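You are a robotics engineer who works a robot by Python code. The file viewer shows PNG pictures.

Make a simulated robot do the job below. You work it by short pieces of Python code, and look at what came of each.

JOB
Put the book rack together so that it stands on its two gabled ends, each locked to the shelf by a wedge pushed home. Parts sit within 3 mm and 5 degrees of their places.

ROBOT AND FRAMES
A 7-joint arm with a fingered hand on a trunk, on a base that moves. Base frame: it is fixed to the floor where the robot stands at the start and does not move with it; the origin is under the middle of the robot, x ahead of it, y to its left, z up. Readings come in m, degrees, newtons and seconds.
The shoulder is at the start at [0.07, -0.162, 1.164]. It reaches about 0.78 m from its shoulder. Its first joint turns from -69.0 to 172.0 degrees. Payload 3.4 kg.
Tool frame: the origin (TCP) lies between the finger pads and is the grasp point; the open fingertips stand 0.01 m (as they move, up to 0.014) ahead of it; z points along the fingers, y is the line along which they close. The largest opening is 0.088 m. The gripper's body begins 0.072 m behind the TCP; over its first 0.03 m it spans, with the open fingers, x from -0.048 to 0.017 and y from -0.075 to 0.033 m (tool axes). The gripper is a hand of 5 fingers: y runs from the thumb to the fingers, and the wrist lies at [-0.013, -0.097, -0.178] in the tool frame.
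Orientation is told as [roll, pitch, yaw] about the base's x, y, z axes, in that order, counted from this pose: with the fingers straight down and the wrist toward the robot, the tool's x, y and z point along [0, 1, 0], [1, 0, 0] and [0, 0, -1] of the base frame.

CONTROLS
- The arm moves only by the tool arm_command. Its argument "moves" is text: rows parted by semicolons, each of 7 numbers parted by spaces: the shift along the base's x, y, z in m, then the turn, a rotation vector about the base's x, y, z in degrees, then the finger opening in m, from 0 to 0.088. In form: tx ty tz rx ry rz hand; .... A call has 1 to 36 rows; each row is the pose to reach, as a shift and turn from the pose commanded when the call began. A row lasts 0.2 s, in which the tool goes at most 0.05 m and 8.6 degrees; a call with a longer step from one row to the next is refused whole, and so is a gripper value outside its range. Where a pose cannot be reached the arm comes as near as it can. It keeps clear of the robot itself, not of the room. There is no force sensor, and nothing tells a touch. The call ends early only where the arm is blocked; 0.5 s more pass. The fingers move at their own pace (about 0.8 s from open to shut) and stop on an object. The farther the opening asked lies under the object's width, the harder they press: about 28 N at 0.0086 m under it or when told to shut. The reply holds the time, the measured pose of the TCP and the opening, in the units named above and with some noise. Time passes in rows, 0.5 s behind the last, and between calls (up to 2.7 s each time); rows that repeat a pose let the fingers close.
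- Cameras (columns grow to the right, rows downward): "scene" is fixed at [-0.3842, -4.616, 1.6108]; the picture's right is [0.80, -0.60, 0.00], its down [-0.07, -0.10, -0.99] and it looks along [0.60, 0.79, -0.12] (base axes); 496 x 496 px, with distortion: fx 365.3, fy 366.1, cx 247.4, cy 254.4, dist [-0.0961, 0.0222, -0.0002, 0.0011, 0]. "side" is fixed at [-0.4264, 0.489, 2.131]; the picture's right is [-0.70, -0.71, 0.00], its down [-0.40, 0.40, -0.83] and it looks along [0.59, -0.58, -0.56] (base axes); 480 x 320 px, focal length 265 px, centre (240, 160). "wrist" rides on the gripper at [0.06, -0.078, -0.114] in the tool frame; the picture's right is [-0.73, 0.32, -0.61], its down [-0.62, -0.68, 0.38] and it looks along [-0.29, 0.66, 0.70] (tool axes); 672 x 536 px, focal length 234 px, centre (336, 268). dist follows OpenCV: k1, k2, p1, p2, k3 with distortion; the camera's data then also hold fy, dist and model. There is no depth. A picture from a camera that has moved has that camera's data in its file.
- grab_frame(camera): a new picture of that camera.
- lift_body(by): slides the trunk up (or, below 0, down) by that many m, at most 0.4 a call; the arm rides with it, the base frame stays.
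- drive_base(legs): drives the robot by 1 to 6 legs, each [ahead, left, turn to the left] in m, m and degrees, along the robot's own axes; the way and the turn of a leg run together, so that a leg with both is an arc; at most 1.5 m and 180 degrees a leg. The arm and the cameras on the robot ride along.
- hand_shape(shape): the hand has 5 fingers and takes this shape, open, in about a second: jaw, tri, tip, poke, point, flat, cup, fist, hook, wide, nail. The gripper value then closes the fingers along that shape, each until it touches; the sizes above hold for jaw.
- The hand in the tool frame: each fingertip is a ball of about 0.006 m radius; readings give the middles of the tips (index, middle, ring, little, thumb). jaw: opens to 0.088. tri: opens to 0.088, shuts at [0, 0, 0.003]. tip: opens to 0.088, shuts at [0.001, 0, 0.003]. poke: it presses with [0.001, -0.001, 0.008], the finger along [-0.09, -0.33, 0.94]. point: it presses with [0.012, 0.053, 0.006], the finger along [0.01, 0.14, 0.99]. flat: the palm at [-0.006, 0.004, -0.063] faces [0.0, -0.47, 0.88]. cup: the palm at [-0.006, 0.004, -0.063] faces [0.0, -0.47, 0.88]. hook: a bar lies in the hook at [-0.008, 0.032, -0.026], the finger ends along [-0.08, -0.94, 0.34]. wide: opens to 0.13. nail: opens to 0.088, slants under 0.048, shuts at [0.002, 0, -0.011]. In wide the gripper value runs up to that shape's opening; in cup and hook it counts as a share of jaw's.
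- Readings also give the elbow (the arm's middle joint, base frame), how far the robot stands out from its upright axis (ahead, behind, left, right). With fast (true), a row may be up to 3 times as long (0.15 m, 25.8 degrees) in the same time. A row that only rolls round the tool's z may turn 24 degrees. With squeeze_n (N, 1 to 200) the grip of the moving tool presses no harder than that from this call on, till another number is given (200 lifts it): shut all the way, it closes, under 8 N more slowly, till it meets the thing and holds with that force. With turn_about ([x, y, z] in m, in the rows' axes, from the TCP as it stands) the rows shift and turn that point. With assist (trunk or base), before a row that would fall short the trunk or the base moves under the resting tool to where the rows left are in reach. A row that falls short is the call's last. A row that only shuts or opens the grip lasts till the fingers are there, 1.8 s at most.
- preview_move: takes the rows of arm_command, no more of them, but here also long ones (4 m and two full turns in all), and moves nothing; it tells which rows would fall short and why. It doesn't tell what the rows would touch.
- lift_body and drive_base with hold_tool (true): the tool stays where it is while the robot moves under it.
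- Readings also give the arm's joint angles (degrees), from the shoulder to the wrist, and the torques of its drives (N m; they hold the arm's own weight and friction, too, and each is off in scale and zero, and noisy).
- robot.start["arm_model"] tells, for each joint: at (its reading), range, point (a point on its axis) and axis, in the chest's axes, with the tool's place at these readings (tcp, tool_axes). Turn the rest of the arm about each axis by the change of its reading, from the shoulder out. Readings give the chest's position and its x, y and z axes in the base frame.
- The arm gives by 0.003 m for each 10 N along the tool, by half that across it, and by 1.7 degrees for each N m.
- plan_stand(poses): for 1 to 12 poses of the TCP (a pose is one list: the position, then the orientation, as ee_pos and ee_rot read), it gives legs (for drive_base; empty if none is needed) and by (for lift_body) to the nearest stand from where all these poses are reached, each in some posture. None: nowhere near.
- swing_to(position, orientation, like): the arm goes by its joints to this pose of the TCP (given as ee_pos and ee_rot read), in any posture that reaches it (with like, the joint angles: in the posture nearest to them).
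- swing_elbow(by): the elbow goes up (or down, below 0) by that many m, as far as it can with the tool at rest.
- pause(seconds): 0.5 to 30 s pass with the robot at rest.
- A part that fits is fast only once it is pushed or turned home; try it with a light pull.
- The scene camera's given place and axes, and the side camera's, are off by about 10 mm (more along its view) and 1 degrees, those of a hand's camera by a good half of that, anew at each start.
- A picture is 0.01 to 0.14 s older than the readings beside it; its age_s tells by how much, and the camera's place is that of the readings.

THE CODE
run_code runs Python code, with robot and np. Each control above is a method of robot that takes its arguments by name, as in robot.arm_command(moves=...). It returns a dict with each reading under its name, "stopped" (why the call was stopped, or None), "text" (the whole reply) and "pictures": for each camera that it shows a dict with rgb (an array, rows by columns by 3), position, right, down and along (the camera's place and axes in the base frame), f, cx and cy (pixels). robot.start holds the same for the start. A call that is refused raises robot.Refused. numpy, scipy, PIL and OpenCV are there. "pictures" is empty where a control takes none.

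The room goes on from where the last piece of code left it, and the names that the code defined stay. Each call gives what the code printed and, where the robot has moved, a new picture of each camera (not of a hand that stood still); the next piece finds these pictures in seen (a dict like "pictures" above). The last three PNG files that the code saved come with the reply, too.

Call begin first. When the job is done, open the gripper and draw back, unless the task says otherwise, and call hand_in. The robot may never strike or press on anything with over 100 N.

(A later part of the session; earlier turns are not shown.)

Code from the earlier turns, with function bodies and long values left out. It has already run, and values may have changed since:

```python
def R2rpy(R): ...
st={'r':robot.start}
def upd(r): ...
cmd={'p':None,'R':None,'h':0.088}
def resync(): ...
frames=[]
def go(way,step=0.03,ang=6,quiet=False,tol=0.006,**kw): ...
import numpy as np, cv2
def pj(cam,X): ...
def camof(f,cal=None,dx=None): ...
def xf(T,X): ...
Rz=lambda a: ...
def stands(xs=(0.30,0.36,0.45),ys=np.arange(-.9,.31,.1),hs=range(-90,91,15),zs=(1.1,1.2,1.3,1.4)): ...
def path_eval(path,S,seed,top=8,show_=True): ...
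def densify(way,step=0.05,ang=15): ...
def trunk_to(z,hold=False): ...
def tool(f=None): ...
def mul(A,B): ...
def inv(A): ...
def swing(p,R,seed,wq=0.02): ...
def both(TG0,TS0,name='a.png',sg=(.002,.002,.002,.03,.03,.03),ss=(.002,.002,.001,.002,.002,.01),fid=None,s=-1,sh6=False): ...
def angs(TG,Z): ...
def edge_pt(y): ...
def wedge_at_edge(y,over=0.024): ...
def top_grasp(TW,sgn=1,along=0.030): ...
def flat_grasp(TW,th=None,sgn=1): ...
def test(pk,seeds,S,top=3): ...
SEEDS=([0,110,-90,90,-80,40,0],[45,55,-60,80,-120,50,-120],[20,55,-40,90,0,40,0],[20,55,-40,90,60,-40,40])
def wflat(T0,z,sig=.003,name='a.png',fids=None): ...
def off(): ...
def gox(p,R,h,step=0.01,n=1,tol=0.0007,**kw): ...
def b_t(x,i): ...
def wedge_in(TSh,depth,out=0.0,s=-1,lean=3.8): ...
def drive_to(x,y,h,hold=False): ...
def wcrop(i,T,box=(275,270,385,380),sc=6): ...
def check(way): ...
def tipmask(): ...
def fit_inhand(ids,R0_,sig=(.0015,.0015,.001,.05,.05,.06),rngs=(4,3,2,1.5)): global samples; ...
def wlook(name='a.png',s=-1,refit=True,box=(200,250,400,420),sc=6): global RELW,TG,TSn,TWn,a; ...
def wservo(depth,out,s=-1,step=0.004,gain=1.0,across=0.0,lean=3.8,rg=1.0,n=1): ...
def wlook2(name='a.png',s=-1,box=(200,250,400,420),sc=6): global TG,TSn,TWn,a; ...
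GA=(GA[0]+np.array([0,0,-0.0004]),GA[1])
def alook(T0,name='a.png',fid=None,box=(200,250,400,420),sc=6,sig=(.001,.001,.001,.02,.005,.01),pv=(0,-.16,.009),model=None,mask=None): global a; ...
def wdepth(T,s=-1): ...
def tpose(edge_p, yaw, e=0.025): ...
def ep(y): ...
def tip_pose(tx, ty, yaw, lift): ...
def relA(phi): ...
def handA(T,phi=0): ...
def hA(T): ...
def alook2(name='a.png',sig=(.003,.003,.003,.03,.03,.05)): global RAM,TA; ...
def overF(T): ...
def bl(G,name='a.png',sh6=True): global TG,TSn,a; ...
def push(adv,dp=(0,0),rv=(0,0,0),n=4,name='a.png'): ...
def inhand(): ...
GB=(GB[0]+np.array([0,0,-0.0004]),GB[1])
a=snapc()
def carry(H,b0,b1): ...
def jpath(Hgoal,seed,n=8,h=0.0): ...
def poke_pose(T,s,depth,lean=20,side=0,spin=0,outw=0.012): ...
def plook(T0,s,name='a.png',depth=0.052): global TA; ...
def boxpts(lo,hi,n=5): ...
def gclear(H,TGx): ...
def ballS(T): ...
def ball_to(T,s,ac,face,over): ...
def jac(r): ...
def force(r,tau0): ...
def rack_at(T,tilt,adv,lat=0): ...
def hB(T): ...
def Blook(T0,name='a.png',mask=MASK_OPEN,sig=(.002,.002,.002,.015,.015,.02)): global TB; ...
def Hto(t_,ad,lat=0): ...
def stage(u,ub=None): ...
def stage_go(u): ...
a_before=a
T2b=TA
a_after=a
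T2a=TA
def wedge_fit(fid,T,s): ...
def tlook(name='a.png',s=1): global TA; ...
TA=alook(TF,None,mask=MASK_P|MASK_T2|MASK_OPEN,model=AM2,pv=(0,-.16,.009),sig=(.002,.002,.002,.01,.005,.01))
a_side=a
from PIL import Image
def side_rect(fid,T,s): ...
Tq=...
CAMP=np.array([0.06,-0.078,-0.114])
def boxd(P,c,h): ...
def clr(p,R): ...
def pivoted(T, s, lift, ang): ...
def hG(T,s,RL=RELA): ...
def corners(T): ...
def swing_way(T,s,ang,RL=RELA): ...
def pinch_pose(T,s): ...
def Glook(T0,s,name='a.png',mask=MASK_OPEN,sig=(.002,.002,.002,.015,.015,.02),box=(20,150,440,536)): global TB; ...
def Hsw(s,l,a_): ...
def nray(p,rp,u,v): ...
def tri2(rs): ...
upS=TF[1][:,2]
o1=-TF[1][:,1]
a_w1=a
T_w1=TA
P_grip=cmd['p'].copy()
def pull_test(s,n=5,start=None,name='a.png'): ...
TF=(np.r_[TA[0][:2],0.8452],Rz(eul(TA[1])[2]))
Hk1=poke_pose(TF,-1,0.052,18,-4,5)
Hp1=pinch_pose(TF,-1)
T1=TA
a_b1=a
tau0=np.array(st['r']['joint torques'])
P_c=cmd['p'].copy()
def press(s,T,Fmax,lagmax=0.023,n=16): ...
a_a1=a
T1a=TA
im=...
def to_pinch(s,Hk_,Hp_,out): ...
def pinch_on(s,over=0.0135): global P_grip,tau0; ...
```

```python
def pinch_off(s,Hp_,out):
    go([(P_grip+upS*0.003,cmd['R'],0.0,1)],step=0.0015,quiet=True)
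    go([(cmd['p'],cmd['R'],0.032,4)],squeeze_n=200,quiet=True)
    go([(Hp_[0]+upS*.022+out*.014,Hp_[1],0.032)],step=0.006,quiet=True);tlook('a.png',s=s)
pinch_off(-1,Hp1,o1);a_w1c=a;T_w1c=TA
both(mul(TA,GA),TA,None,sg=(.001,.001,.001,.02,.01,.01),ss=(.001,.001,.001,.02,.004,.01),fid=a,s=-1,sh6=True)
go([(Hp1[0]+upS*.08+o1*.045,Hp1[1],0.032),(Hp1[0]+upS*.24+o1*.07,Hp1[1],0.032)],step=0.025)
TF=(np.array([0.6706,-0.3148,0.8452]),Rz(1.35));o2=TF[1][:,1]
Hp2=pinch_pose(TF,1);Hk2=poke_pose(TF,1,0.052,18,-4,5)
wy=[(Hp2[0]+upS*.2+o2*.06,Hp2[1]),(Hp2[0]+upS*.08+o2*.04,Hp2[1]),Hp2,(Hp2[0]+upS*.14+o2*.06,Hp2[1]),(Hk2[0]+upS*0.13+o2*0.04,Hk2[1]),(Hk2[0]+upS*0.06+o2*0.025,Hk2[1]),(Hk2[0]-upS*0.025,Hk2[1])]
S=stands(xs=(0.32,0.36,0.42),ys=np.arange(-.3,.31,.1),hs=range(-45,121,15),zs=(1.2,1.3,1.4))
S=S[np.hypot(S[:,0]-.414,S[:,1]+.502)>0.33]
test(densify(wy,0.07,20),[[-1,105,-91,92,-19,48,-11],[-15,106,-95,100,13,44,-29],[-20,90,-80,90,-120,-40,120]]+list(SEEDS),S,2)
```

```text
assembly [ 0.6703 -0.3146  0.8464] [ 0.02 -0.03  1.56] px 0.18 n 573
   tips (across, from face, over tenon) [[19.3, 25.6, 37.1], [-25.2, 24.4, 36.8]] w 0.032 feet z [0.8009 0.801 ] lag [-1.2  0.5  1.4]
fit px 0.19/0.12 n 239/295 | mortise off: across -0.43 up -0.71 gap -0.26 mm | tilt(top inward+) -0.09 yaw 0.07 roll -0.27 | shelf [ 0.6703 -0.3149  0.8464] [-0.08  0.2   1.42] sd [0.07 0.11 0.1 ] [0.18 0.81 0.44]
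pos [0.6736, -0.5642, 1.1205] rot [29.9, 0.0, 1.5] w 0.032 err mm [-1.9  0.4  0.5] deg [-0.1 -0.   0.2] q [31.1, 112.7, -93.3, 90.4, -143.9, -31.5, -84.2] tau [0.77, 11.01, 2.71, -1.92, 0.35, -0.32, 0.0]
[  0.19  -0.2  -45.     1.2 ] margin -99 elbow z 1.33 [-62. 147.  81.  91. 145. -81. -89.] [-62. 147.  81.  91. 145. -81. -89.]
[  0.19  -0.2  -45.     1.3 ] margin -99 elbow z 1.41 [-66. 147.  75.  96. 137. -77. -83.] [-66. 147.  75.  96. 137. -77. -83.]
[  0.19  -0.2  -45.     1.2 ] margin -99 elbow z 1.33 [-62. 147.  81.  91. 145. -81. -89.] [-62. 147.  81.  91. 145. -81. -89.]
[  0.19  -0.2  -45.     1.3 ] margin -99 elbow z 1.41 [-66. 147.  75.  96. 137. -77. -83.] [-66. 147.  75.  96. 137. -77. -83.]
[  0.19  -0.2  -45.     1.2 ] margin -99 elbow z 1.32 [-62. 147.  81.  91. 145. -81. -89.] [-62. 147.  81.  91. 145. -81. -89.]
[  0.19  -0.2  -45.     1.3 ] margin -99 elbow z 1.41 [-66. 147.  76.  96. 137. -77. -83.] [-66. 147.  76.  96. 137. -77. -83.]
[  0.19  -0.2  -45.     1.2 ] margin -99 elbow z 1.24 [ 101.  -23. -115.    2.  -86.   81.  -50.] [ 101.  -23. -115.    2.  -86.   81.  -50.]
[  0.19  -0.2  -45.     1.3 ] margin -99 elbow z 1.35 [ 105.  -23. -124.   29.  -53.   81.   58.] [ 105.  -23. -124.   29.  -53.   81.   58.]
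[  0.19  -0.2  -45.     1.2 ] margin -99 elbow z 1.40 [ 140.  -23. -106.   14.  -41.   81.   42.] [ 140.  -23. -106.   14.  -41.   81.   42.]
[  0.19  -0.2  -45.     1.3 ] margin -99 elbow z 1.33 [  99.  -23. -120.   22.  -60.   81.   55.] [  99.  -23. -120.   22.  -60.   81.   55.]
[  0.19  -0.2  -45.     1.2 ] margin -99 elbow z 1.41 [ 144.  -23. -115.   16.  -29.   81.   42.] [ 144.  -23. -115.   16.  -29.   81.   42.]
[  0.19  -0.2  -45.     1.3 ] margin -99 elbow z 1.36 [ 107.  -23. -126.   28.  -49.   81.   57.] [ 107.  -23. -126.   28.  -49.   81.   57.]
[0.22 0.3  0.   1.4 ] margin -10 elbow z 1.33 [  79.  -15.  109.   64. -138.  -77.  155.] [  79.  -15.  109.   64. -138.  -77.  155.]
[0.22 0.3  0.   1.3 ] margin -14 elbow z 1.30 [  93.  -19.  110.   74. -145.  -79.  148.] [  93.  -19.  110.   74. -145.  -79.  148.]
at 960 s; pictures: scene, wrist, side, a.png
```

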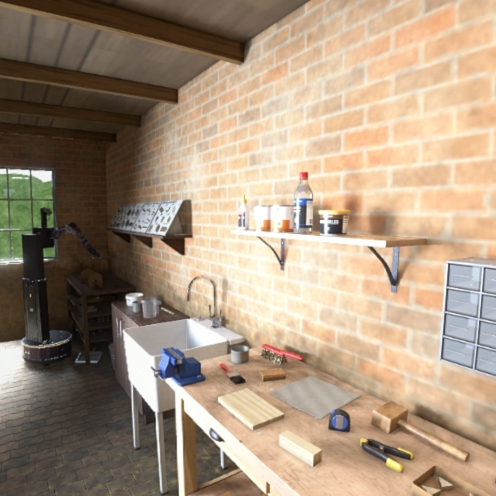

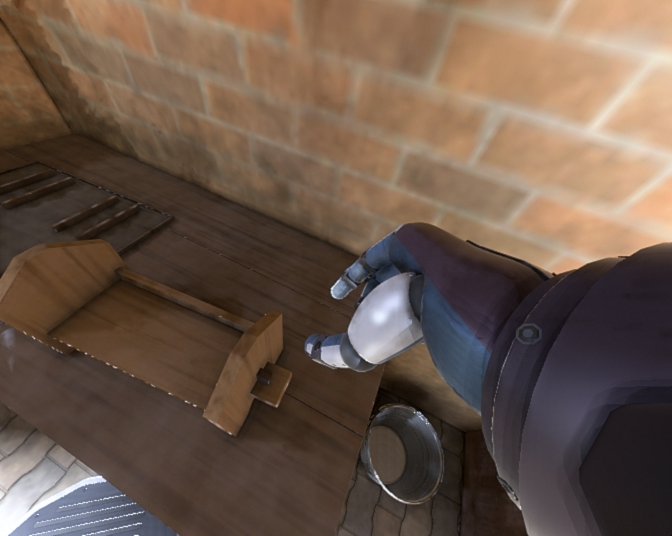

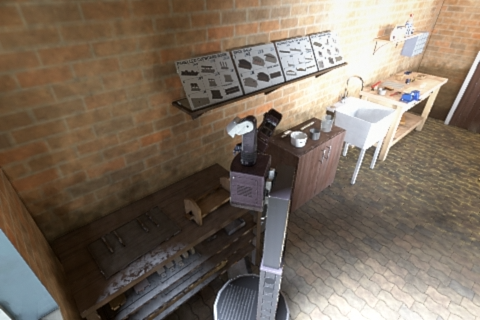

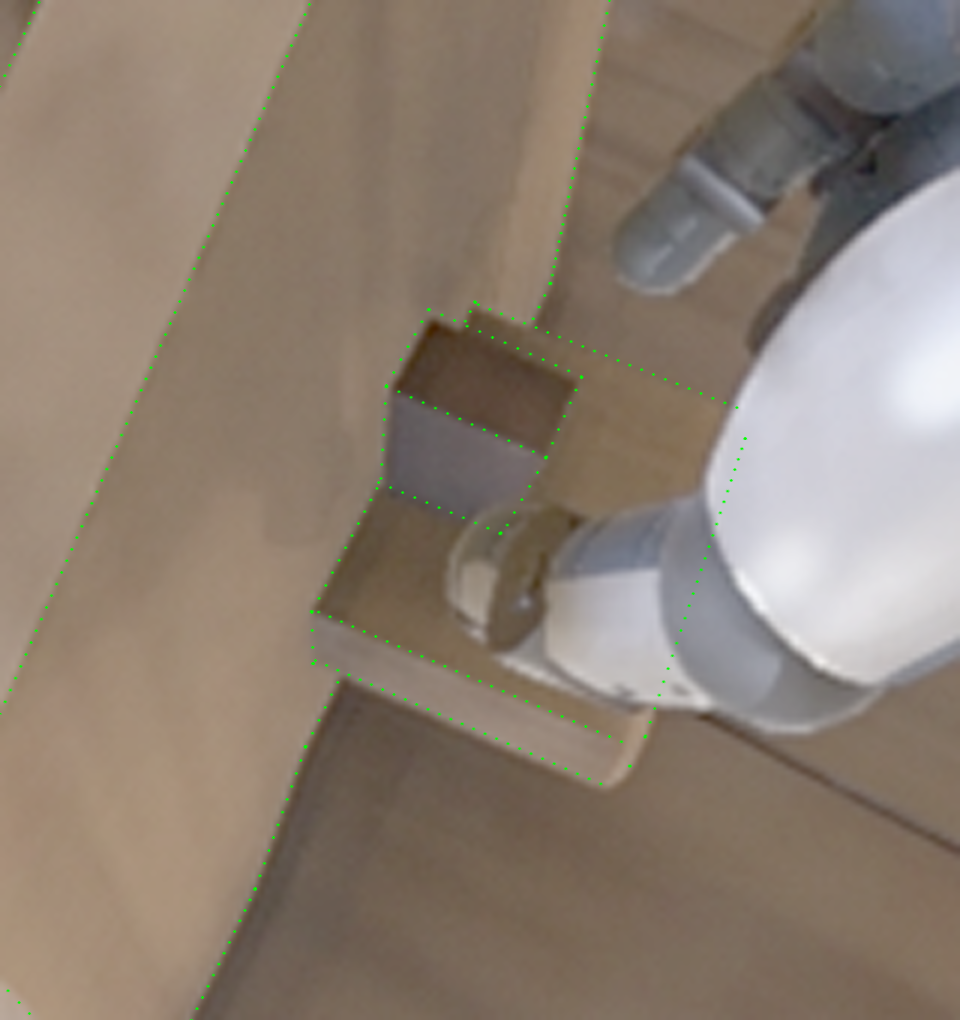

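```python
print(Hp2[0],R2rpy(Hp2[1]),Hk2[0],R2rpy(Hk2[1]))
S=stands(xs=(0.31,0.36,0.44),ys=np.arange(-.3,.31,.1),hs=range(-60,166,15),zs=(1.1,1.2,1.3,1.4))
S=S[np.hypot(S[:,0]-.414,S[:,1]+.502)>0.33]
sds=[[-1,105,-91,92,-19,48,-11],[-15,100,-95,70,60,50,-30],[-20,90,-80,90,-120,-40,120],[20,80,-90,60,90,60,0]]+list(SEEDS)
for nm,wy in (('pinch',[Hp2,(Hp2[0]+upS*.08+o2*.04,Hp2[1])]),('poke',[(Hk2[0]-upS*0.025,Hk2[1]),(Hk2[0]+upS*0.06+o2*0.025,Hk2[1])])):
    print(nm);test(densify(wy,0.05,20),sds,S,1)
```

```text
[ 0.6664 -0.1346  0.88  ] [  30.      0.   -178.65] [ 0.6677 -0.1325  0.8939] [ 25.0243 -19.9128 167.294 ]
pinch
[ 0.22  0.2  75.    1.2 ] margin 33 elbow z 1.21 [ -21.   97. -107.   78.   -2.   47.  -16.] [ -21.  113. -104.   93.   -8.   48.  -14.]
[ 0.22  0.2  75.    1.2 ] margin 33 elbow z 1.21 [ -23.   97. -105.   78.   -2.   47.  -16.] [ -22.  113. -104.   93.   -8.   48.  -14.]
[ 0.22  0.2  90.    1.2 ] margin 20 elbow z 1.13 [ -38.   75. -121.   64. -140.  -60.  138.] [ -39.   91. -120.   82. -144.  -58.  132.]
[ 0.22  0.2  75.    1.2 ] margin 33 elbow z 1.21 [ -21.   97. -107.   78.   -2.   47.  -16.] [ -21.  113. -104.   93.   -8.   48.  -14.]
[ 0.22  0.2  75.    1.2 ] margin 33 elbow z 1.21 [ -19.   97. -108.   78.   -3.   47.  -15.] [ -21.  114. -105.   93.   -9.   48.  -13.]
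[ 0.22  0.2  75.    1.2 ] margin 33 elbow z 1.21 [ -29.   97. -100.   78.   -0.   46.  -17.] [ -24.  113. -103.   93.   -6.   48.  -15.]
[ 0.22  0.2  75.    1.2 ] margin 33 elbow z 1.21 [ -23.   97. -105.   78.   -2.   47.  -16.] [ -22.  113. -104.   93.   -8.   48.  -14.]
[ 0.21  0.   75.    1.3 ] margin 19 elbow z 1.28 [ -20.   91.  -62.   82.  131.  -59. -138.] [  -9.  105.  -68.   96.  133.  -62. -133.]
poke
[  0.2  -0.2 -60.    1.1] margin -99 elbow z 1.21 [-66. 147.  76.  94. 151. -78. -95.] [-66. 147.  76.  94. 151. -78. -95.]
[ 0.06 -0.3   0.    1.2 ] margin -99 elbow z 1.29 [-66. 147.  40.  30. -14.  81.  58.] [-66. 147.  40.  30. -14.  81.  58.]
[  0.2  -0.2 -60.    1.1] margin -99 elbow z 1.20 [-66. 147.  70.  94. -25.  74.  78.] [-66. 147.  70.  94. -25.  74.  78.]
[ 0.06 -0.3   0.    1.2 ] margin -99 elbow z 1.08 [ 60. -23.  -6.  25. 136.  81.  -8.] [ 60. -23.  -6.  25. 136.  81.  -8.]
[ 0.06 -0.3   0.    1.2 ] margin -99 elbow z 1.13 [ 75. -13. -83.  29. -75.  79.  66.] [ 75. -13. -83.  29. -75.  79.  66.]
[  0.06  -0.3  -15.     1.3 ] margin -99 elbow z 1.16 [  60.  -14.  -71.   31. -138.   81.   42.] [  60.  -14.  -71.   31. -138.   81.   42.]
[ 0.06 -0.3   0.    1.2 ] margin -99 elbow z 1.15 [  82.  -12. -107.   25.  -40.   74.   65.] [  82.  -12. -107.   25.  -40.   74.   65.]
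[  0.06  -0.3  -15.     1.4 ] margin -99 elbow z 1.20 [ 40. -23.  -9.  29. -56. -81. 162.] [ 40. -23.  -9.  29. -56. -81. 162.]
at 960 s; pictures: none, as the robot has not moved
```

```python
S=stands(xs=(0.315,0.37,0.44),ys=np.arange(-.8,.31,.1),hs=range(-30,121,15),zs=(1.1,1.2,1.3,1.4))
S=S[np.hypot(S[:,0]-.414,S[:,1]+.502)>0.32]
def best(wy,sds):
    out=(-999,None,None)
    for sd in sds:
        sc,Qs=path_eval(densify(wy,0.06,20),S,sd,1,show_=False);j=np.argmax(sc)
        if sc[j]>out[0]: out=(sc[j],np.round(S[j],2).tolist(),np.round(Qs[0][j]).tolist())
    return out
sd2=[[-21,97,-107,78,-2,47,-16],[-20,70,-110,80,50,-30,-110],[-20,91,-62,82,131,-59,-138]];sd1=[[16,80,-90,74,53,20,82],[20,85,-70,60,20,35,90]]
for ang in (0,10,20,30):
    T=pivoted(TF,-1,0,ang);o=T[1][:,1]
    for side in ((-4,-14,-24,6,16) if ang in (0,10) else (-4,)):
        H=poke_pose(T,1,0.052,18,side,5);print(ang,'poke2 side',side,np.round(R2rpy(H[1])),best([(H[0]-upS*.025,H[1]),(H[0]+upS*.06+o*.025,H[1])],sd2))
    if ang>0:
        H=poke_pose(T,-1,0.052,18,-4,5);print(ang,'poke1',best([(H[0]-upS*.025,H[1]),(H[0]+upS*.06-o*.025,H[1])],sd1))
```

```text
0 poke2 side -4 [ 25. -20. 167.] (np.float64(-99.0), [0.16, -0.8, -30.0, 1.1], [-66.0, 147.0, 84.0, 87.0, 157.0, -48.0, -72.0])
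0 poke2 side -14 [ 28. -29. 163.] (np.float64(-99.0), [0.16, -0.8, -30.0, 1.1], [-66.0, 147.0, 86.0, 86.0, 164.0, -50.0, -77.0])
0 poke2 side -24 [ 32. -38. 158.] (np.float64(-99.0), [0.16, -0.8, -30.0, 1.1], [-66.0, 147.0, 88.0, 85.0, 164.0, -51.0, -76.0])
0 poke2 side 6 [ 23. -11. 171.] (np.float64(7.430275297175015), [0.21, 0.1, 75.0, 1.2], [-16.0, 97.0, -95.0, 69.0, -9.0, 72.0, -4.0])
0 poke2 side 16 [ 21.  -1. 174.] (np.float64(24.53996183585693), [0.21, 0.1, 75.0, 1.3], [-14.0, 86.0, -93.0, 64.0, -10.0, 56.0, 1.0])
10 poke2 side -4 [ 25. -20. 177.] (np.float64(1.1276359790991108), [0.21, 0.1, 75.0, 1.2], [-17.0, 93.0, -88.0, 65.0, -21.0, 80.0, -1.0])
10 poke2 side -14 [ 28. -29. 173.] (np.float64(-99.0), [0.16, -0.8, -30.0, 1.1], [-66.0, 147.0, 85.0, 84.0, 164.0, -56.0, -80.0])
10 poke2 side -24 [ 32. -38. 168.] (np.float64(-99.0), [0.16, -0.8, -30.0, 1.1], [-66.0, 147.0, 87.0, 83.0, 164.0, -58.0, -78.0])
10 poke2 side 6 [  23.  -11. -179.] (np.float64(16.307608589263353), [0.21, 0.1, 75.0, 1.2], [-17.0, 100.0, -91.0, 78.0, -19.0, 63.0, -2.0])
10 poke2 side 16 [  21.   -1. -176.] (np.float64(32.6400586482862), [0.21, 0.1, 75.0, 1.3], [-13.0, 88.0, -91.0, 73.0, -22.0, 48.0, 3.0])
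10 poke1 (np.float64(60.785094306478804), [0.14, -0.2, 0.0, 1.2], [42.0, 58.0, -61.0, 77.0, 90.0, -11.0, 6.0])
20 poke2 side -4 [  25.  -20. -173.] (np.float64(13.393158574091984), [0.22, 0.2, 75.0, 1.1], [-25.0, 102.0, -106.0, 74.0, -12.0, 67.0, -29.0])
20 poke1 (np.float64(59.23818344950794), [0.13, -0.3, 15.0, 1.2], [41.0, 61.0, -61.0, 74.0, 101.0, -9.0, -3.0])
30 poke2 side -4 [  25.  -20. -163.] (np.float64(25.932826511847523), [0.22, 0.2, 75.0, 1.1], [-24.0, 107.0, -104.0, 85.0, -23.0, 55.0, -24.0])
30 poke1 (np.float64(50.54980755728428), [0.11, -0.8, 75.0, 1.1], [54.0, 78.0, -70.0, 66.0, 35.0, -23.0, 90.0])
at 960 s; pictures: none, as the robot has not moved
```

```python
trunk_to(1.45)
b1=np.array(st['r']['robot x, y, heading']);b0=np.array([0.21,0.19,75.])
Hap=(Hp2[0]+upS*.10+o2*.045,Hp2[1])
Hg=carry((Hap[0]+[0,0,0.23],Hap[1]),b0,b1);print(Hg[0],R2rpy(Hg[1]))
way=jpath(Hg,[-21,113,-104,93,-8,48,-14],n=10,h=0.032)
check(way)
```

```text
t 961.0 pos [0.6732, -0.5658, 1.1731] rot [30.0, 0.0, 1.4] w 0.032 stopped None 
  q [31.5, 112.0, -93.9, 89.9, -143.5, -31.5, -84.8] tau [-0.07, 11.91, 3.15, -1.52, 0.2, -0.27, 0.08] elbow [0.4273, -0.6073, 1.5248] base [0.1744, -0.222, 29.9]
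[ 0.2978 -0.7418  1.21  ] [ 30.     0.   136.25]
goal q [ -22.  114. -101.   92.  -11.   50.  -10.] [0.]
[[0.665, -0.602, 1.159], [0.648, -0.646, 1.144], [0.618, -0.691, 1.131], [0.575, -0.731, 1.124], [0.524, -0.763, 1.125], [0.468, -0.784, 1.134], [0.412, -0.791, 1.149], [0.363, -0.785, 1.169], [0.323, -0.767, 1.19], [0.298, -0.742, 1.21]]
[ 0.17 -0.22 29.9   1.45] margin 31 elbow z 1.54 [   7.  111.  -81.   88. -125.  -40.  -95.] [ -17.  115. -103.   92.  -14.   50.   -7.]
[[   7.  111.  -81.   88. -125.  -40.  -95.]
 [   5.  112.  -86.   91. -107.  -27.  -84.]
 [   3.  112.  -90.   91.  -94.  -13.  -67.]
 [  -2.  113.  -93.   92.  -76.    1.  -55.]
 [  -4.  113.  -96.   91.  -60.   16.  -43.]
 [ -10.  114.  -98.   92.  -44.   29.  -29.]
 [ -14.  114. -101.   92.  -26.   42.  -16.]]
would fall short: row 24 (row 24: joint 3, 6 at its end (1 is at the shoulder); short by 0.014 m and 246.0 degrees; another posture of the arm reaches the last pose; with assist the robot looks for a place from which the rows are in reach)
at 961 s; pictures: scene, wrist, side
```

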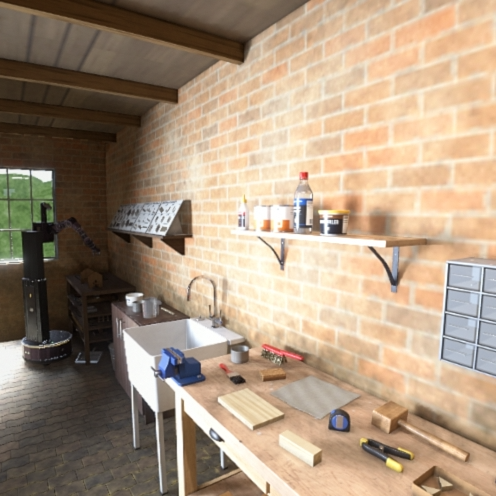

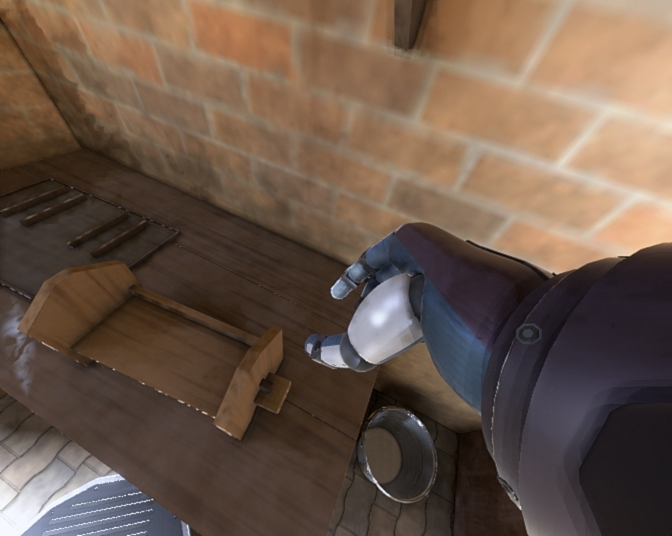

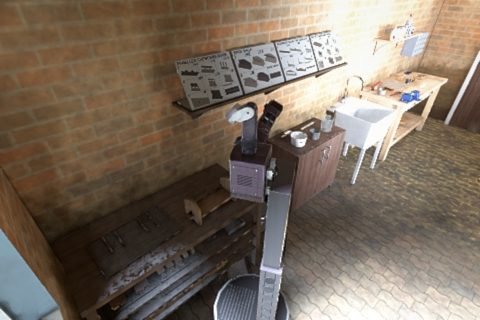

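```python
swing(Hg[0],Hg[1],[-21,113,-104,93,-8,48,-14])
drive_to(0.17,-0.1,30)
drive_to(0.17,-0.1,75)
drive_to(0.21,0.19,75)
```

```text
ik [ -22.  114. -101.   92.  -11.   50.  -10.] [0.] elbow [ 0.4884 -0.5649  1.5495]
t 963.9 pos [0.2968, -0.7422, 1.2094] rot [30.0, 0.0, 136.4] w 0.032 stopped None 
  q [-20.2, 114.8, -102.5, 93.5, -11.6, 48.6, -9.6] tau [-1.78, 11.53, -2.84, -1.58, -0.41, 0.29, 0.06] elbow [0.4892, -0.5667, 1.5504] base [0.1744, -0.222, 29.9]
t 965.8 pos [0.2938, -0.6219, 1.2087] rot [29.8, -0.3, 136.3] w 0.032 stopped None 
  q [-20.2, 114.7, -102.5, 93.2, -11.6, 48.9, -9.6] tau [-0.72, 11.71, -2.99, -1.77, -0.29, 0.35, 0.02] elbow [0.4859, -0.4416, 1.5515] base [0.1718, -0.0985, 29.6]
t 968.4 pos [0.6294, -0.3801, 1.2092] rot [29.9, -0.2, -178.3] w 0.032 stopped None 
  q [-20.2, 114.8, -102.5, 93.4, -11.7, 48.8, -9.6] tau [-0.85, 11.96, -3.21, -1.48, -0.28, 0.3, 0.02] elbow [0.6372, -0.1178, 1.5537] base [0.1722, -0.1011, 75.3]
t 971.0 pos [0.6674, -0.0851, 1.2094] rot [30.0, -0.2, -178.3] w 0.032 stopped None 
  q [-20.2, 114.8, -102.5, 93.4, -11.7, 48.8, -9.6] tau [-1.29, 11.45, -3.14, -1.99, -0.31, 0.4, 0.04] elbow [0.6765, 0.1757, 1.5507] base [0.2081, 0.1916, 75.6]
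at 971 s; pictures: scene, wrist, side
```

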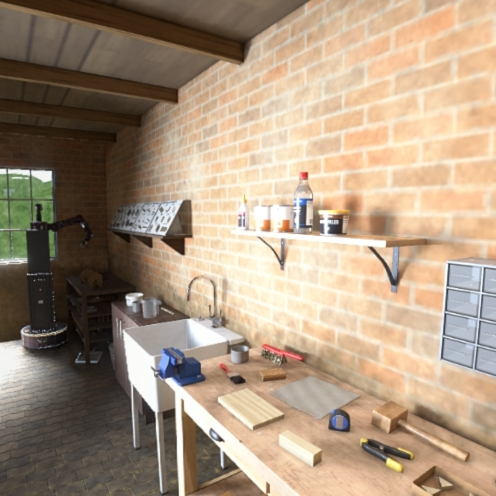

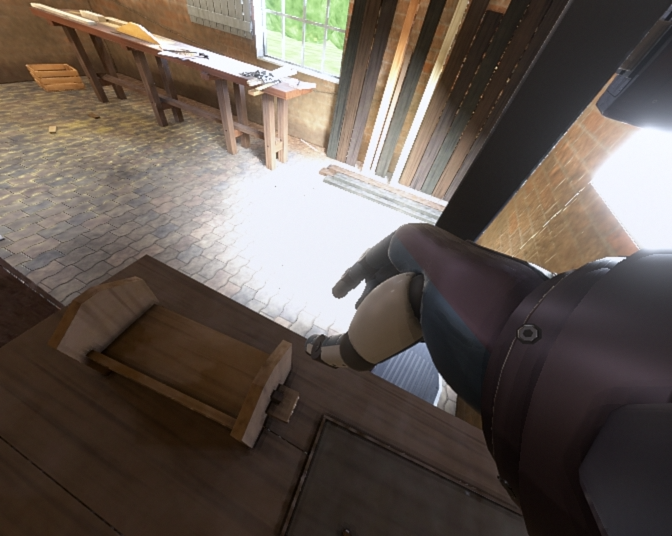

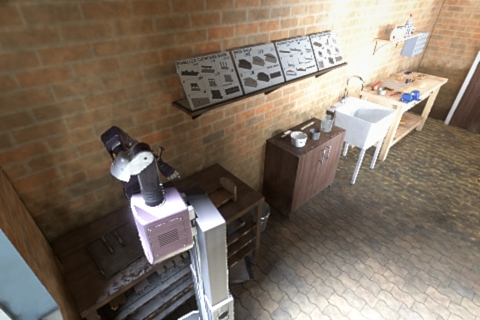

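```python
trunk_to(1.23)
way=[(Hp2[0]+upS*.08+o2*.04,Hp2[1],0.032),(Hp2[0]+upS*.022+o2*.014,Hp2[1],0.032)]
check(way+[(Hp2[0],Hp2[1],0.032)])
go(way,step=0.02)
tlook('b.png',s=1);a_w2=a;T_w2=TA
both(mul(TA,GB),TA,None,sg=(.001,.001,.001,.02,.01,.01),ss=(.001,.001,.001,.02,.004,.01),fid=a,s=1,sh6=True)
im=np.vstack([np.hstack([side_rect(a_w1,T_w1,-1),side_rect(a_w1c,T_w1c,-1)]),np.hstack([side_rect(a_side-2,Tq,1),side_rect(a_w2,T_w2,1)])])
Image.fromarray(im).save('a.png')
```

```text
t 974.3 pos [0.6662, -0.0866, 0.9882] rot [29.9, -0.2, -178.3] w 0.032 stopped None 
  q [-20.3, 114.7, -102.4, 93.2, -11.5, 48.9, -9.7] tau [-1.78, 11.71, -2.85, -1.95, -0.38, 0.34, 0.06] elbow [0.6772, 0.174, 1.3312] base [0.2081, 0.1917, 75.6]
[ 0.21  0.19 75.6   1.23] margin 30 elbow z 1.22 [ -20.  114. -102.   91.  -12.   51.  -10.] [ -20.   92. -105.   70.   -4.   50.  -12.]
[[ -20.  114. -102.   91.  -12.   51.  -10.]
 [ -19.  109. -102.   88.  -11.   49.   -8.]
 [ -19.  103. -104.   83.  -10.   49.   -9.]
 [ -19.   97. -104.   77.   -7.   49.  -10.]
 [ -20.   92. -105.   70.   -4.   50.  -12.]]
every row is in reach
pos [0.6653, -0.1222, 0.9006] rot [30.2, 0.1, -178.7] w 0.032 err mm [-0.7 -1.6 -1.4] deg [-0.2 -0.1 -0.1] q [-19.1, 97.9, -104.3, 78.9, -7.6, 46.8, -9.4] tau [-2.56, 13.0, -2.97, -1.09, -0.38, 0.23, 0.06]
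assembly [ 0.6718 -0.3177  0.8455] [-0.01 -0.03  1.6 ] px 0.24 n 534
   tips (across, from face, over tenon) [[-21.7, 27.0, 36.5], [22.8, 25.6, 36.3]] w 0.032 feet z [0.8001 0.8   ] lag [-0.7 -1.6 -1.4]
fit px 0.15/0.15 n 252/252 | mortise off: across -0.23 up -0.01 gap 2.44 mm | tilt(top inward+) 0.15 yaw 0.02 roll -0.11 | shelf [ 0.6718 -0.3199  0.8452] [-0.06 -0.15  1.49] sd [0.07 0.12 0.1 ] [0.19 1.17 0.64]
at 976 s; pictures: scene, wrist, side, b.png, a.png
```

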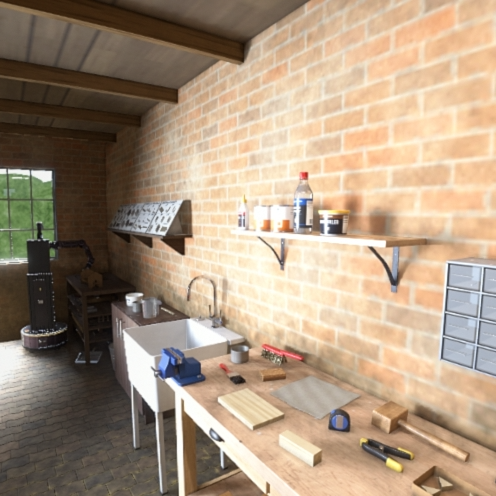

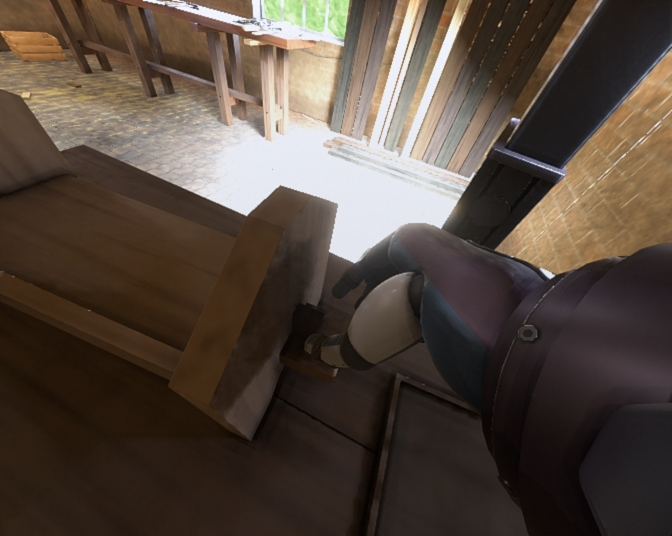

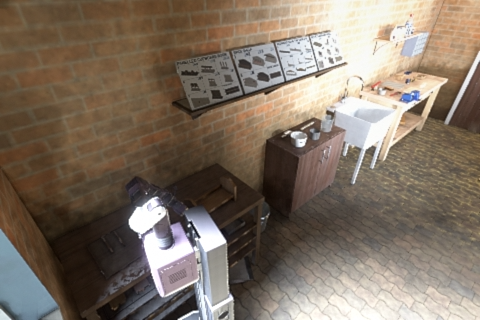

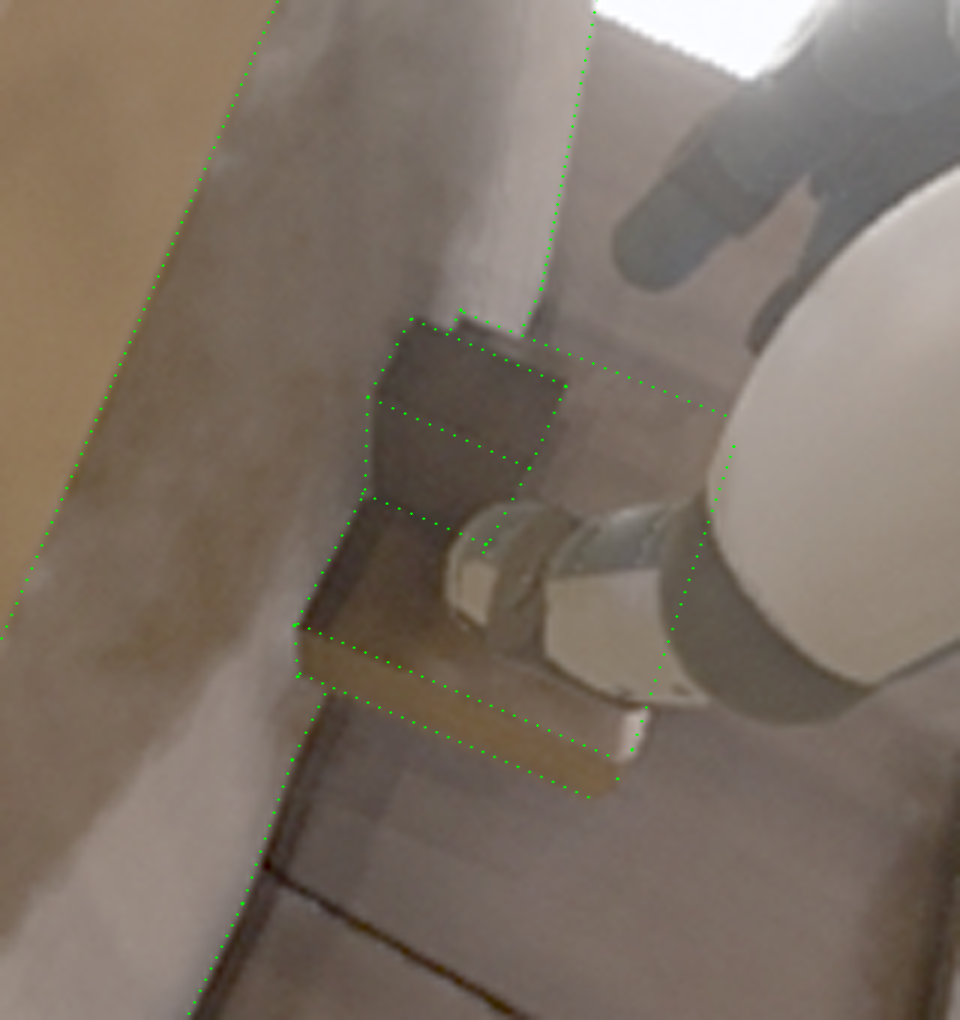

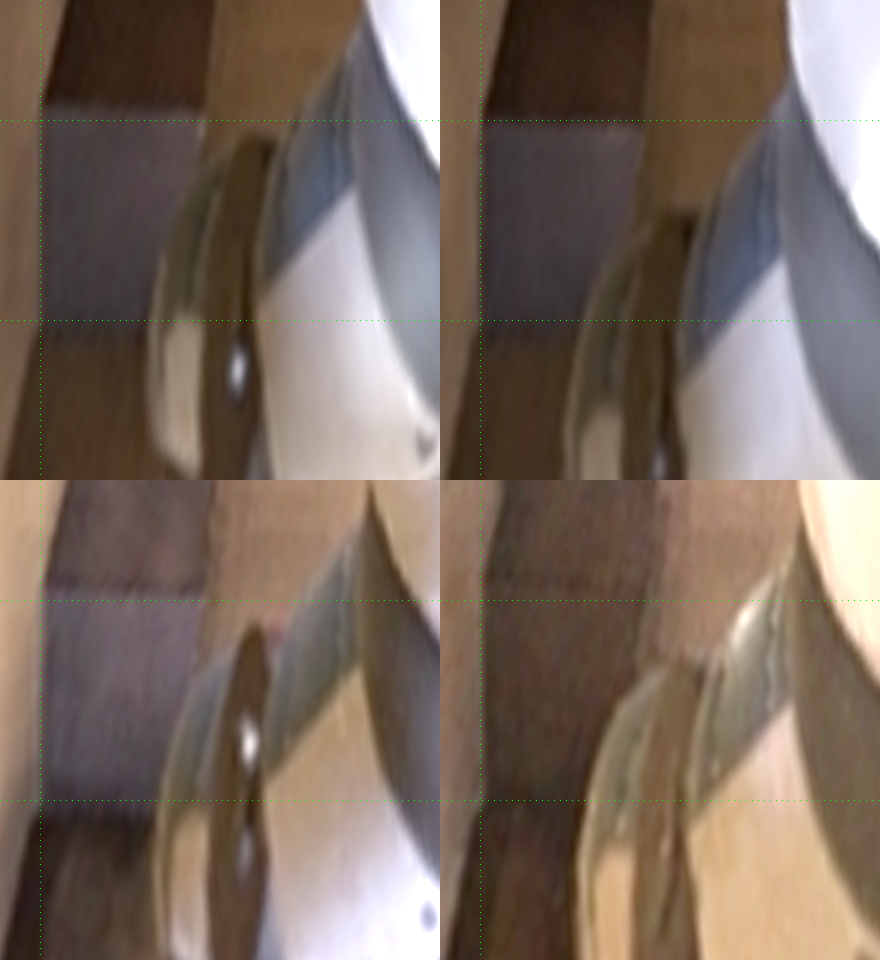

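```python
pinch_on(1)
pull_test(1,3)
```

```text
assembly [ 0.6708 -0.3173  0.8455] [-0.07 -0.09  1.58] px 0.26 n 524
   tips (across, from face, over tenon) [[-21.4, 13.2, 13.1], [23.1, 11.8, 12.9]] w 0.032 feet z [0.8003 0.8   ] lag [ 0.3 -0.1 -0.9]
assembly [ 0.6715 -0.317   0.845 ] [-0.08 -0.05  1.64] px 0.25 n 525
   tips (across, from face, over tenon) [[-9.4, 9.1, 13.4], [11.2, 12.9, 13.4]] w 0.0049 feet z [0.7998 0.7994] lag [ 0.   1.1 -1.8]
assembly [ 0.6721 -0.317   0.8455] [-0.13 -0.05  1.6 ] px 0.25 n 521
   tips (across, from face, over tenon) [[-9.5, 9.4, 15.7], [10.6, 12.6, 14.9]] w 0.0049 feet z [0.8004 0.7997] lag [ 1.   0.9 -1.2]
   cmd dz 2.0 F [ 0.1 -0.2 -1.5]
assembly [ 0.671  -0.3168  0.8447] [-0.04 -0.12  1.55] px 0.27 n 520
   tips (across, from face, over tenon) [[-8.8, 11.2, 17.0], [10.2, 9.6, 19.2]] w 0.0047 feet z [0.7994 0.7992] lag [-0.6  0.7 -0.7]
   cmd dz 4.0 F [-0.6 -2.5  0.8]
assembly [ 0.6721 -0.3172  0.8457] [-0.13 -0.14  1.54] px 0.25 n 514
   tips (across, from face, over tenon) [[-8.4, 10.8, 18.9], [8.8, 10.3, 21.1]] w 0.006 feet z [0.8007 0.8   ] lag [ 1.8  0.3 -0.9]
   cmd dz 6.0 F [-0.1 -1.9 -0.5]
at 983 s; pictures: scene, wrist, side, a.png
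```

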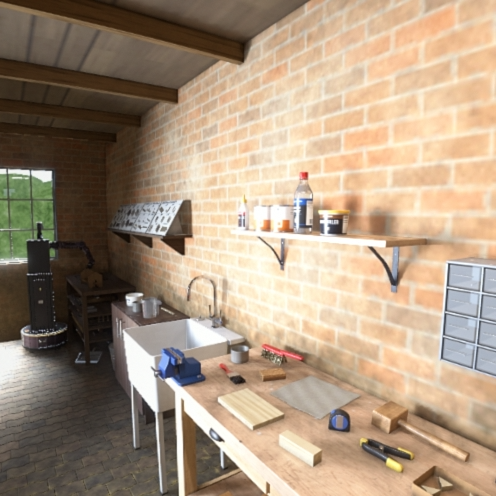

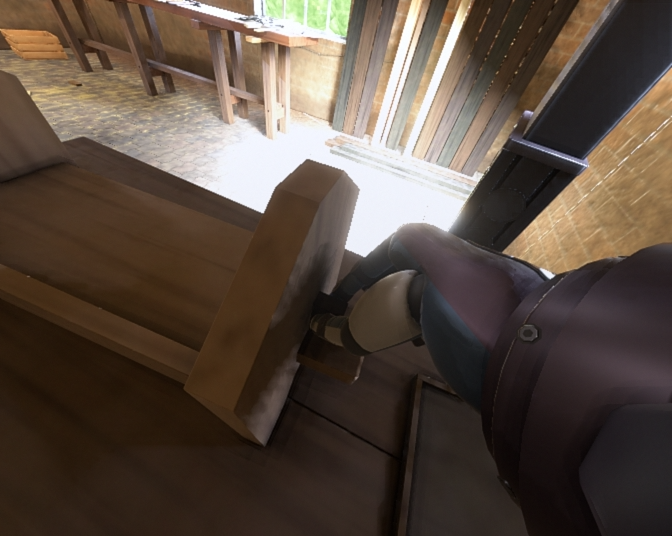

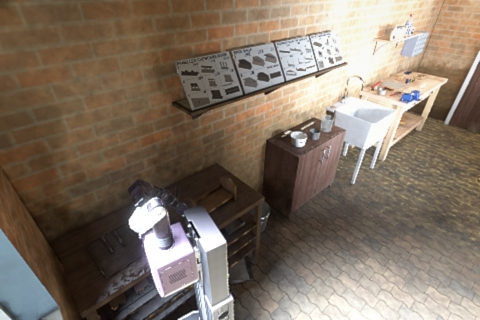

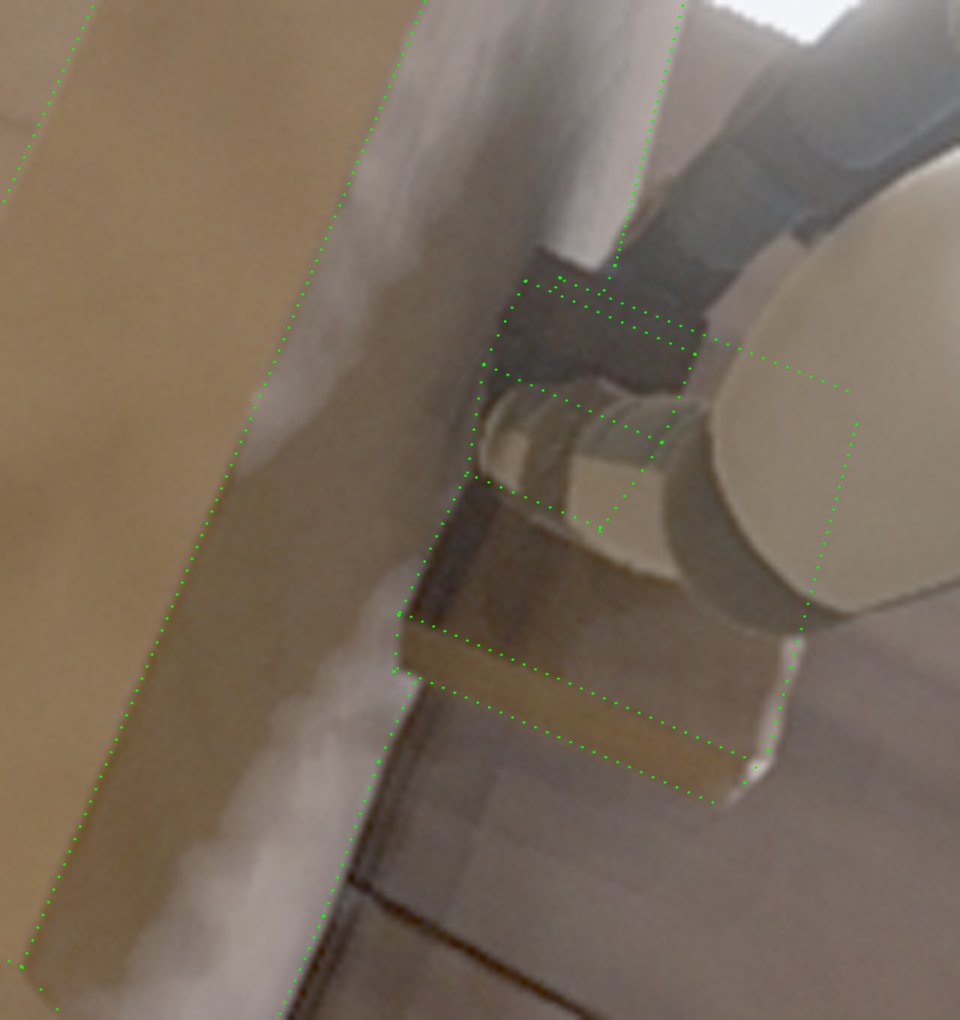

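```python
go([(cmd['p'],cmd['R'],0.0,3)],squeeze_n=200,quiet=True)
go([(P_grip,cmd['R'],0.0,2)],step=0.0015,quiet=True);tlook(None,s=1);print('   F',np.round(force(st['r'],tau0),1))
fr=[(a,TA)]
for k in range(7):
    go([(cmd['p']-upS*0.002,cmd['R'],0.0,2)],step=0.002,quiet=True);tlook(None,s=1);fr.append((a,TA))
    Ff=force(st['r'],tau0);print('   F',np.round(Ff,1))
    over=xf(mul(inv(TA),tool(a)),np.array(st['r']['fingertips'])[[0,4]])[:,2].min()-.0178
    if Ff[2]>20 or over<0.0075: break
def far_rect(fid,T,s):
    cam=camof(frames[fid]);cp=xf(tool(fid),CAMP);sgn=-np.sign(xf(inv(T),cp)[0])
    o,u=np.meshgrid(np.arange(-5,25,0.125),np.arange(40,10,-0.125))
    P=xf(T,np.stack([np.full(o.size,sgn*0.006),s*(.1678+o.ravel()/1000),.0178+u.ravel()/1000],1))
    uv=pj(cam,P);uv=uv[0] if isinstance(uv,tuple) else uv
    im=cv2.remap(frames[fid]['rgb'],uv[:,0].reshape(o.shape).astype(np.float32),uv[:,1].reshape(o.shape).astype(np.float32),cv2.INTER_CUBIC).astype(float)
    lo,hi=np.percentile(im,1),np.percentile(im,98);im=(np.clip((im-lo)/(hi-lo),0,1)**0.7*255).astype(np.uint8)
    im[120,::6]=(0,255,0);im[::6,40]=(0,255,0);return im
ims=[far_rect(f_,T_,1) for f_,T_ in fr];ims+=[ims[-1]*0]*(8-len(ims))
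Image.fromarray(np.vstack([np.hstack(ims[:4]),np.hstack(ims[4:8])])).save('a.png')
```

```text
assembly [ 0.6715 -0.3174  0.8457] [-0.05 -0.09  1.6 ] px 0.26 n 521
   tips (across, from face, over tenon) [[-8.0, 11.5, 14.9], [8.5, 11.2, 15.7]] w 0.0038 feet z [0.8005 0.8002] lag [ 0.7 -0.8  0.8]
   F [-1.  -4.8  2.4]
assembly [ 0.6717 -0.3178  0.8458] [-0.07 -0.12  1.52] px 0.25 n 507
   tips (across, from face, over tenon) [[-8.0, 11.2, 13.1], [8.5, 10.9, 13.9]] w 0.0038 feet z [0.8006 0.8002] lag [ 1.  -1.2  0.7]
   F [-0.8 -5.7  2.4]
assembly [ 0.6725 -0.3179  0.8447] [-0.02 -0.09  1.55] px 0.25 n 523
   tips (across, from face, over tenon) [[-8.2, 11.2, 12.0], [8.3, 10.9, 12.9]] w 0.0038 feet z [0.7994 0.7993] lag [ 1.1 -1.5  0.9]
   F [-0.2 -5.6  5.8]
assembly [ 0.6725 -0.3178  0.8447] [-0.   -0.09  1.57] px 0.26 n 513
   tips (across, from face, over tenon) [[-8.2, 11.1, 11.6], [8.3, 10.7, 12.5]] w 0.004 feet z [0.7993 0.7993] lag [ 1.1 -1.5  2.5]
   F [-0.1 -5.2  8.9]
assembly [ 0.6707 -0.3175  0.8459] [-0.06 -0.03  1.54] px 0.25 n 525
   tips (across, from face, over tenon) [[-8.2, 11.1, 11.3], [8.3, 10.8, 12.1]] w 0.004 feet z [0.8006 0.8003] lag [-0.1 -0.8  4.8]
   F [-0.2 -5.7 10.5]
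assembly [ 0.6704 -0.3175  0.8453] [-0.01 -0.05  1.43] px 0.26 n 522
   tips (across, from face, over tenon) [[-8.3, 11.1, 10.8], [8.2, 10.8, 11.6]] w 0.0041 feet z [0.7999 0.7999] lag [-0.5 -0.5  6.4]
   F [ 0.1 -5.4 15.1]
assembly [ 0.6716 -0.3174  0.8454] [-0.01 -0.12  1.56] px 0.26 n 538
   tips (across, from face, over tenon) [[-8.3, 11.2, 10.1], [8.2, 10.9, 10.9]] w 0.0044 feet z [0.8    0.7999] lag [ 0.1 -0.6  7.8]
   F [ 0.3 -5.7 16.5]
assembly [ 0.6713 -0.3174  0.8458] [ 0.09 -0.01  1.53] px 0.26 n 520
   tips (across, from face, over tenon) [[-8.4, 11.4, 7.3], [8.1, 11.1, 8.1]] w 0.0044 feet z [0.8002 0.8007] lag [ 0.3 -0.3  7.5]
   F [-0.9 -7.  15.4]
at 991 s; pictures: scene, wrist, side, a.png
```

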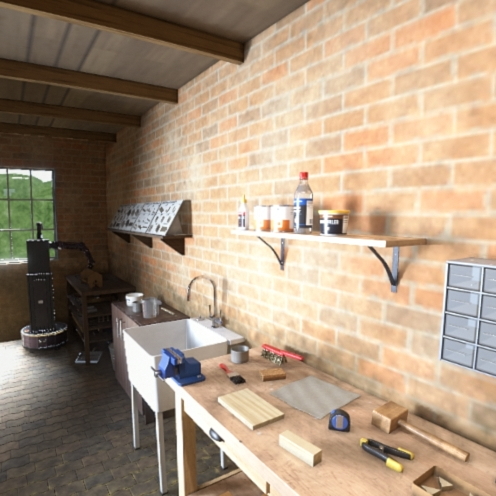

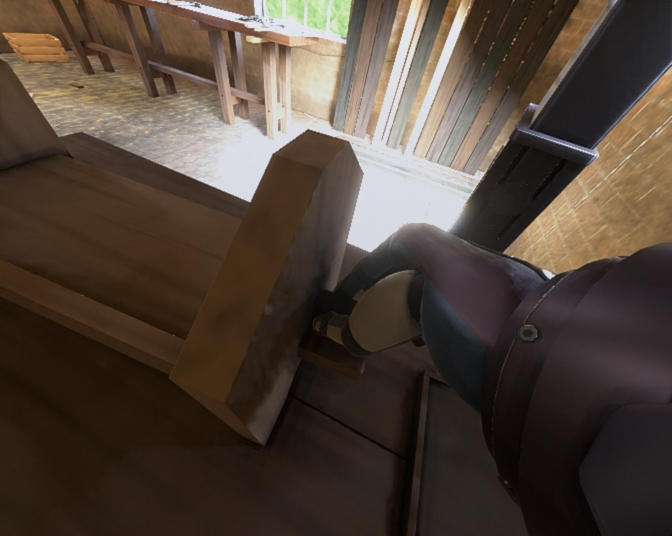

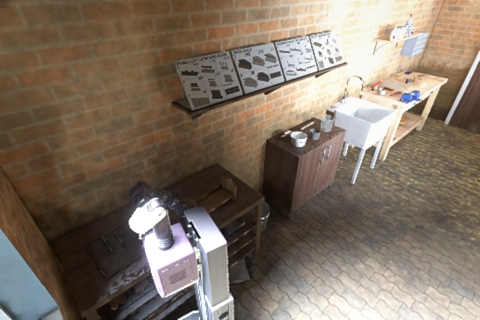

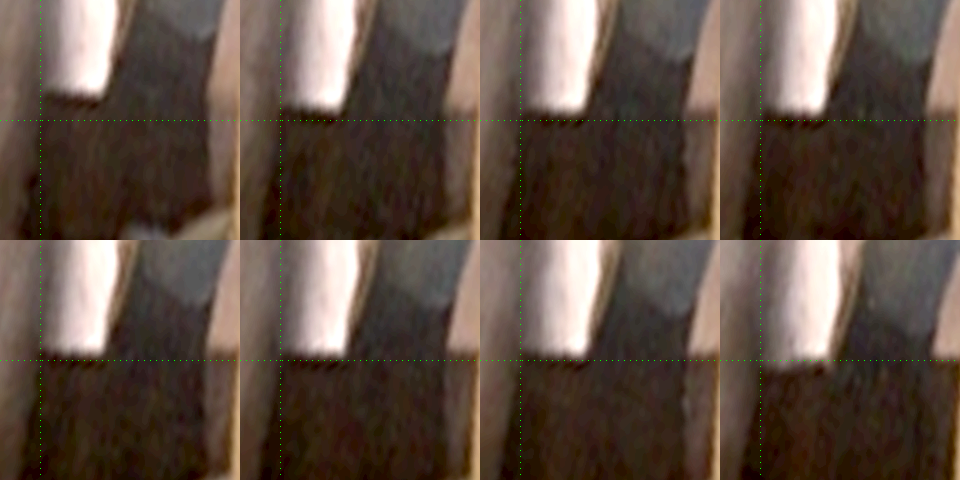

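```python
go([(cmd['p']+upS*0.007,cmd['R'],0.0,1)],step=0.002,quiet=True);tlook(None,s=1);print('   F',np.round(force(st['r'],tau0),1))
fr=[(a,TA)];P_grip=cmd['p'].copy()
for k in range(3):
    go([(cmd['p']+upS*0.002,cmd['R'],0.0,2)],step=0.002,quiet=True);tlook(None,s=1);fr.append((a,TA));print('   F',np.round(force(st['r'],tau0),1))
Image.fromarray(np.hstack([far_rect(f_,T_,1) for f_,T_ in fr])).save('a.png')
```

```text
assembly [ 0.6709 -0.3177  0.8459] [-0.04 -0.04  1.56] px 0.28 n 535
   tips (across, from face, over tenon) [[-8.2, 11.2, 8.1], [8.2, 11.0, 8.3]] w 0.0042 feet z [0.8006 0.8004] lag [ 0.3 -0.6  1.4]
   F [-1.1 -7.7  3.1]
assembly [ 0.6711 -0.3167  0.8454] [-0.04 -0.08  1.53] px 0.28 n 528
   tips (across, from face, over tenon) [[-8.2, 11.1, 8.7], [8.3, 12.4, 8.6]] w 0.0042 feet z [0.8001 0.7998] lag [ 0.5  0.4 -0.3]
   F [-0.5 -6.  -1.3]
assembly [ 0.6712 -0.3159  0.8454] [-0.09 -0.06  1.49] px 0.28 n 527
   tips (across, from face, over tenon) [[-8.3, 10.6, 9.1], [8.2, 12.0, 8.9]] w 0.0042 feet z [0.8003 0.7998] lag [ 0.7  0.8 -2. ]
   F [-0.3 -5.2 -3.1]
assembly [ 0.6718 -0.3155  0.8462] [ 0.3  -0.04  1.42] px 0.28 n 533
   tips (across, from face, over tenon) [[-8.3, 10.0, 9.5], [8.2, 11.5, 9.3]] w 0.0041 feet z [0.7999 0.8016] lag [ 1.2  0.1 -2.4]
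   F [-0.4 -3.5 -4.9]
at 995 s; pictures: scene, wrist, side, a.png
```

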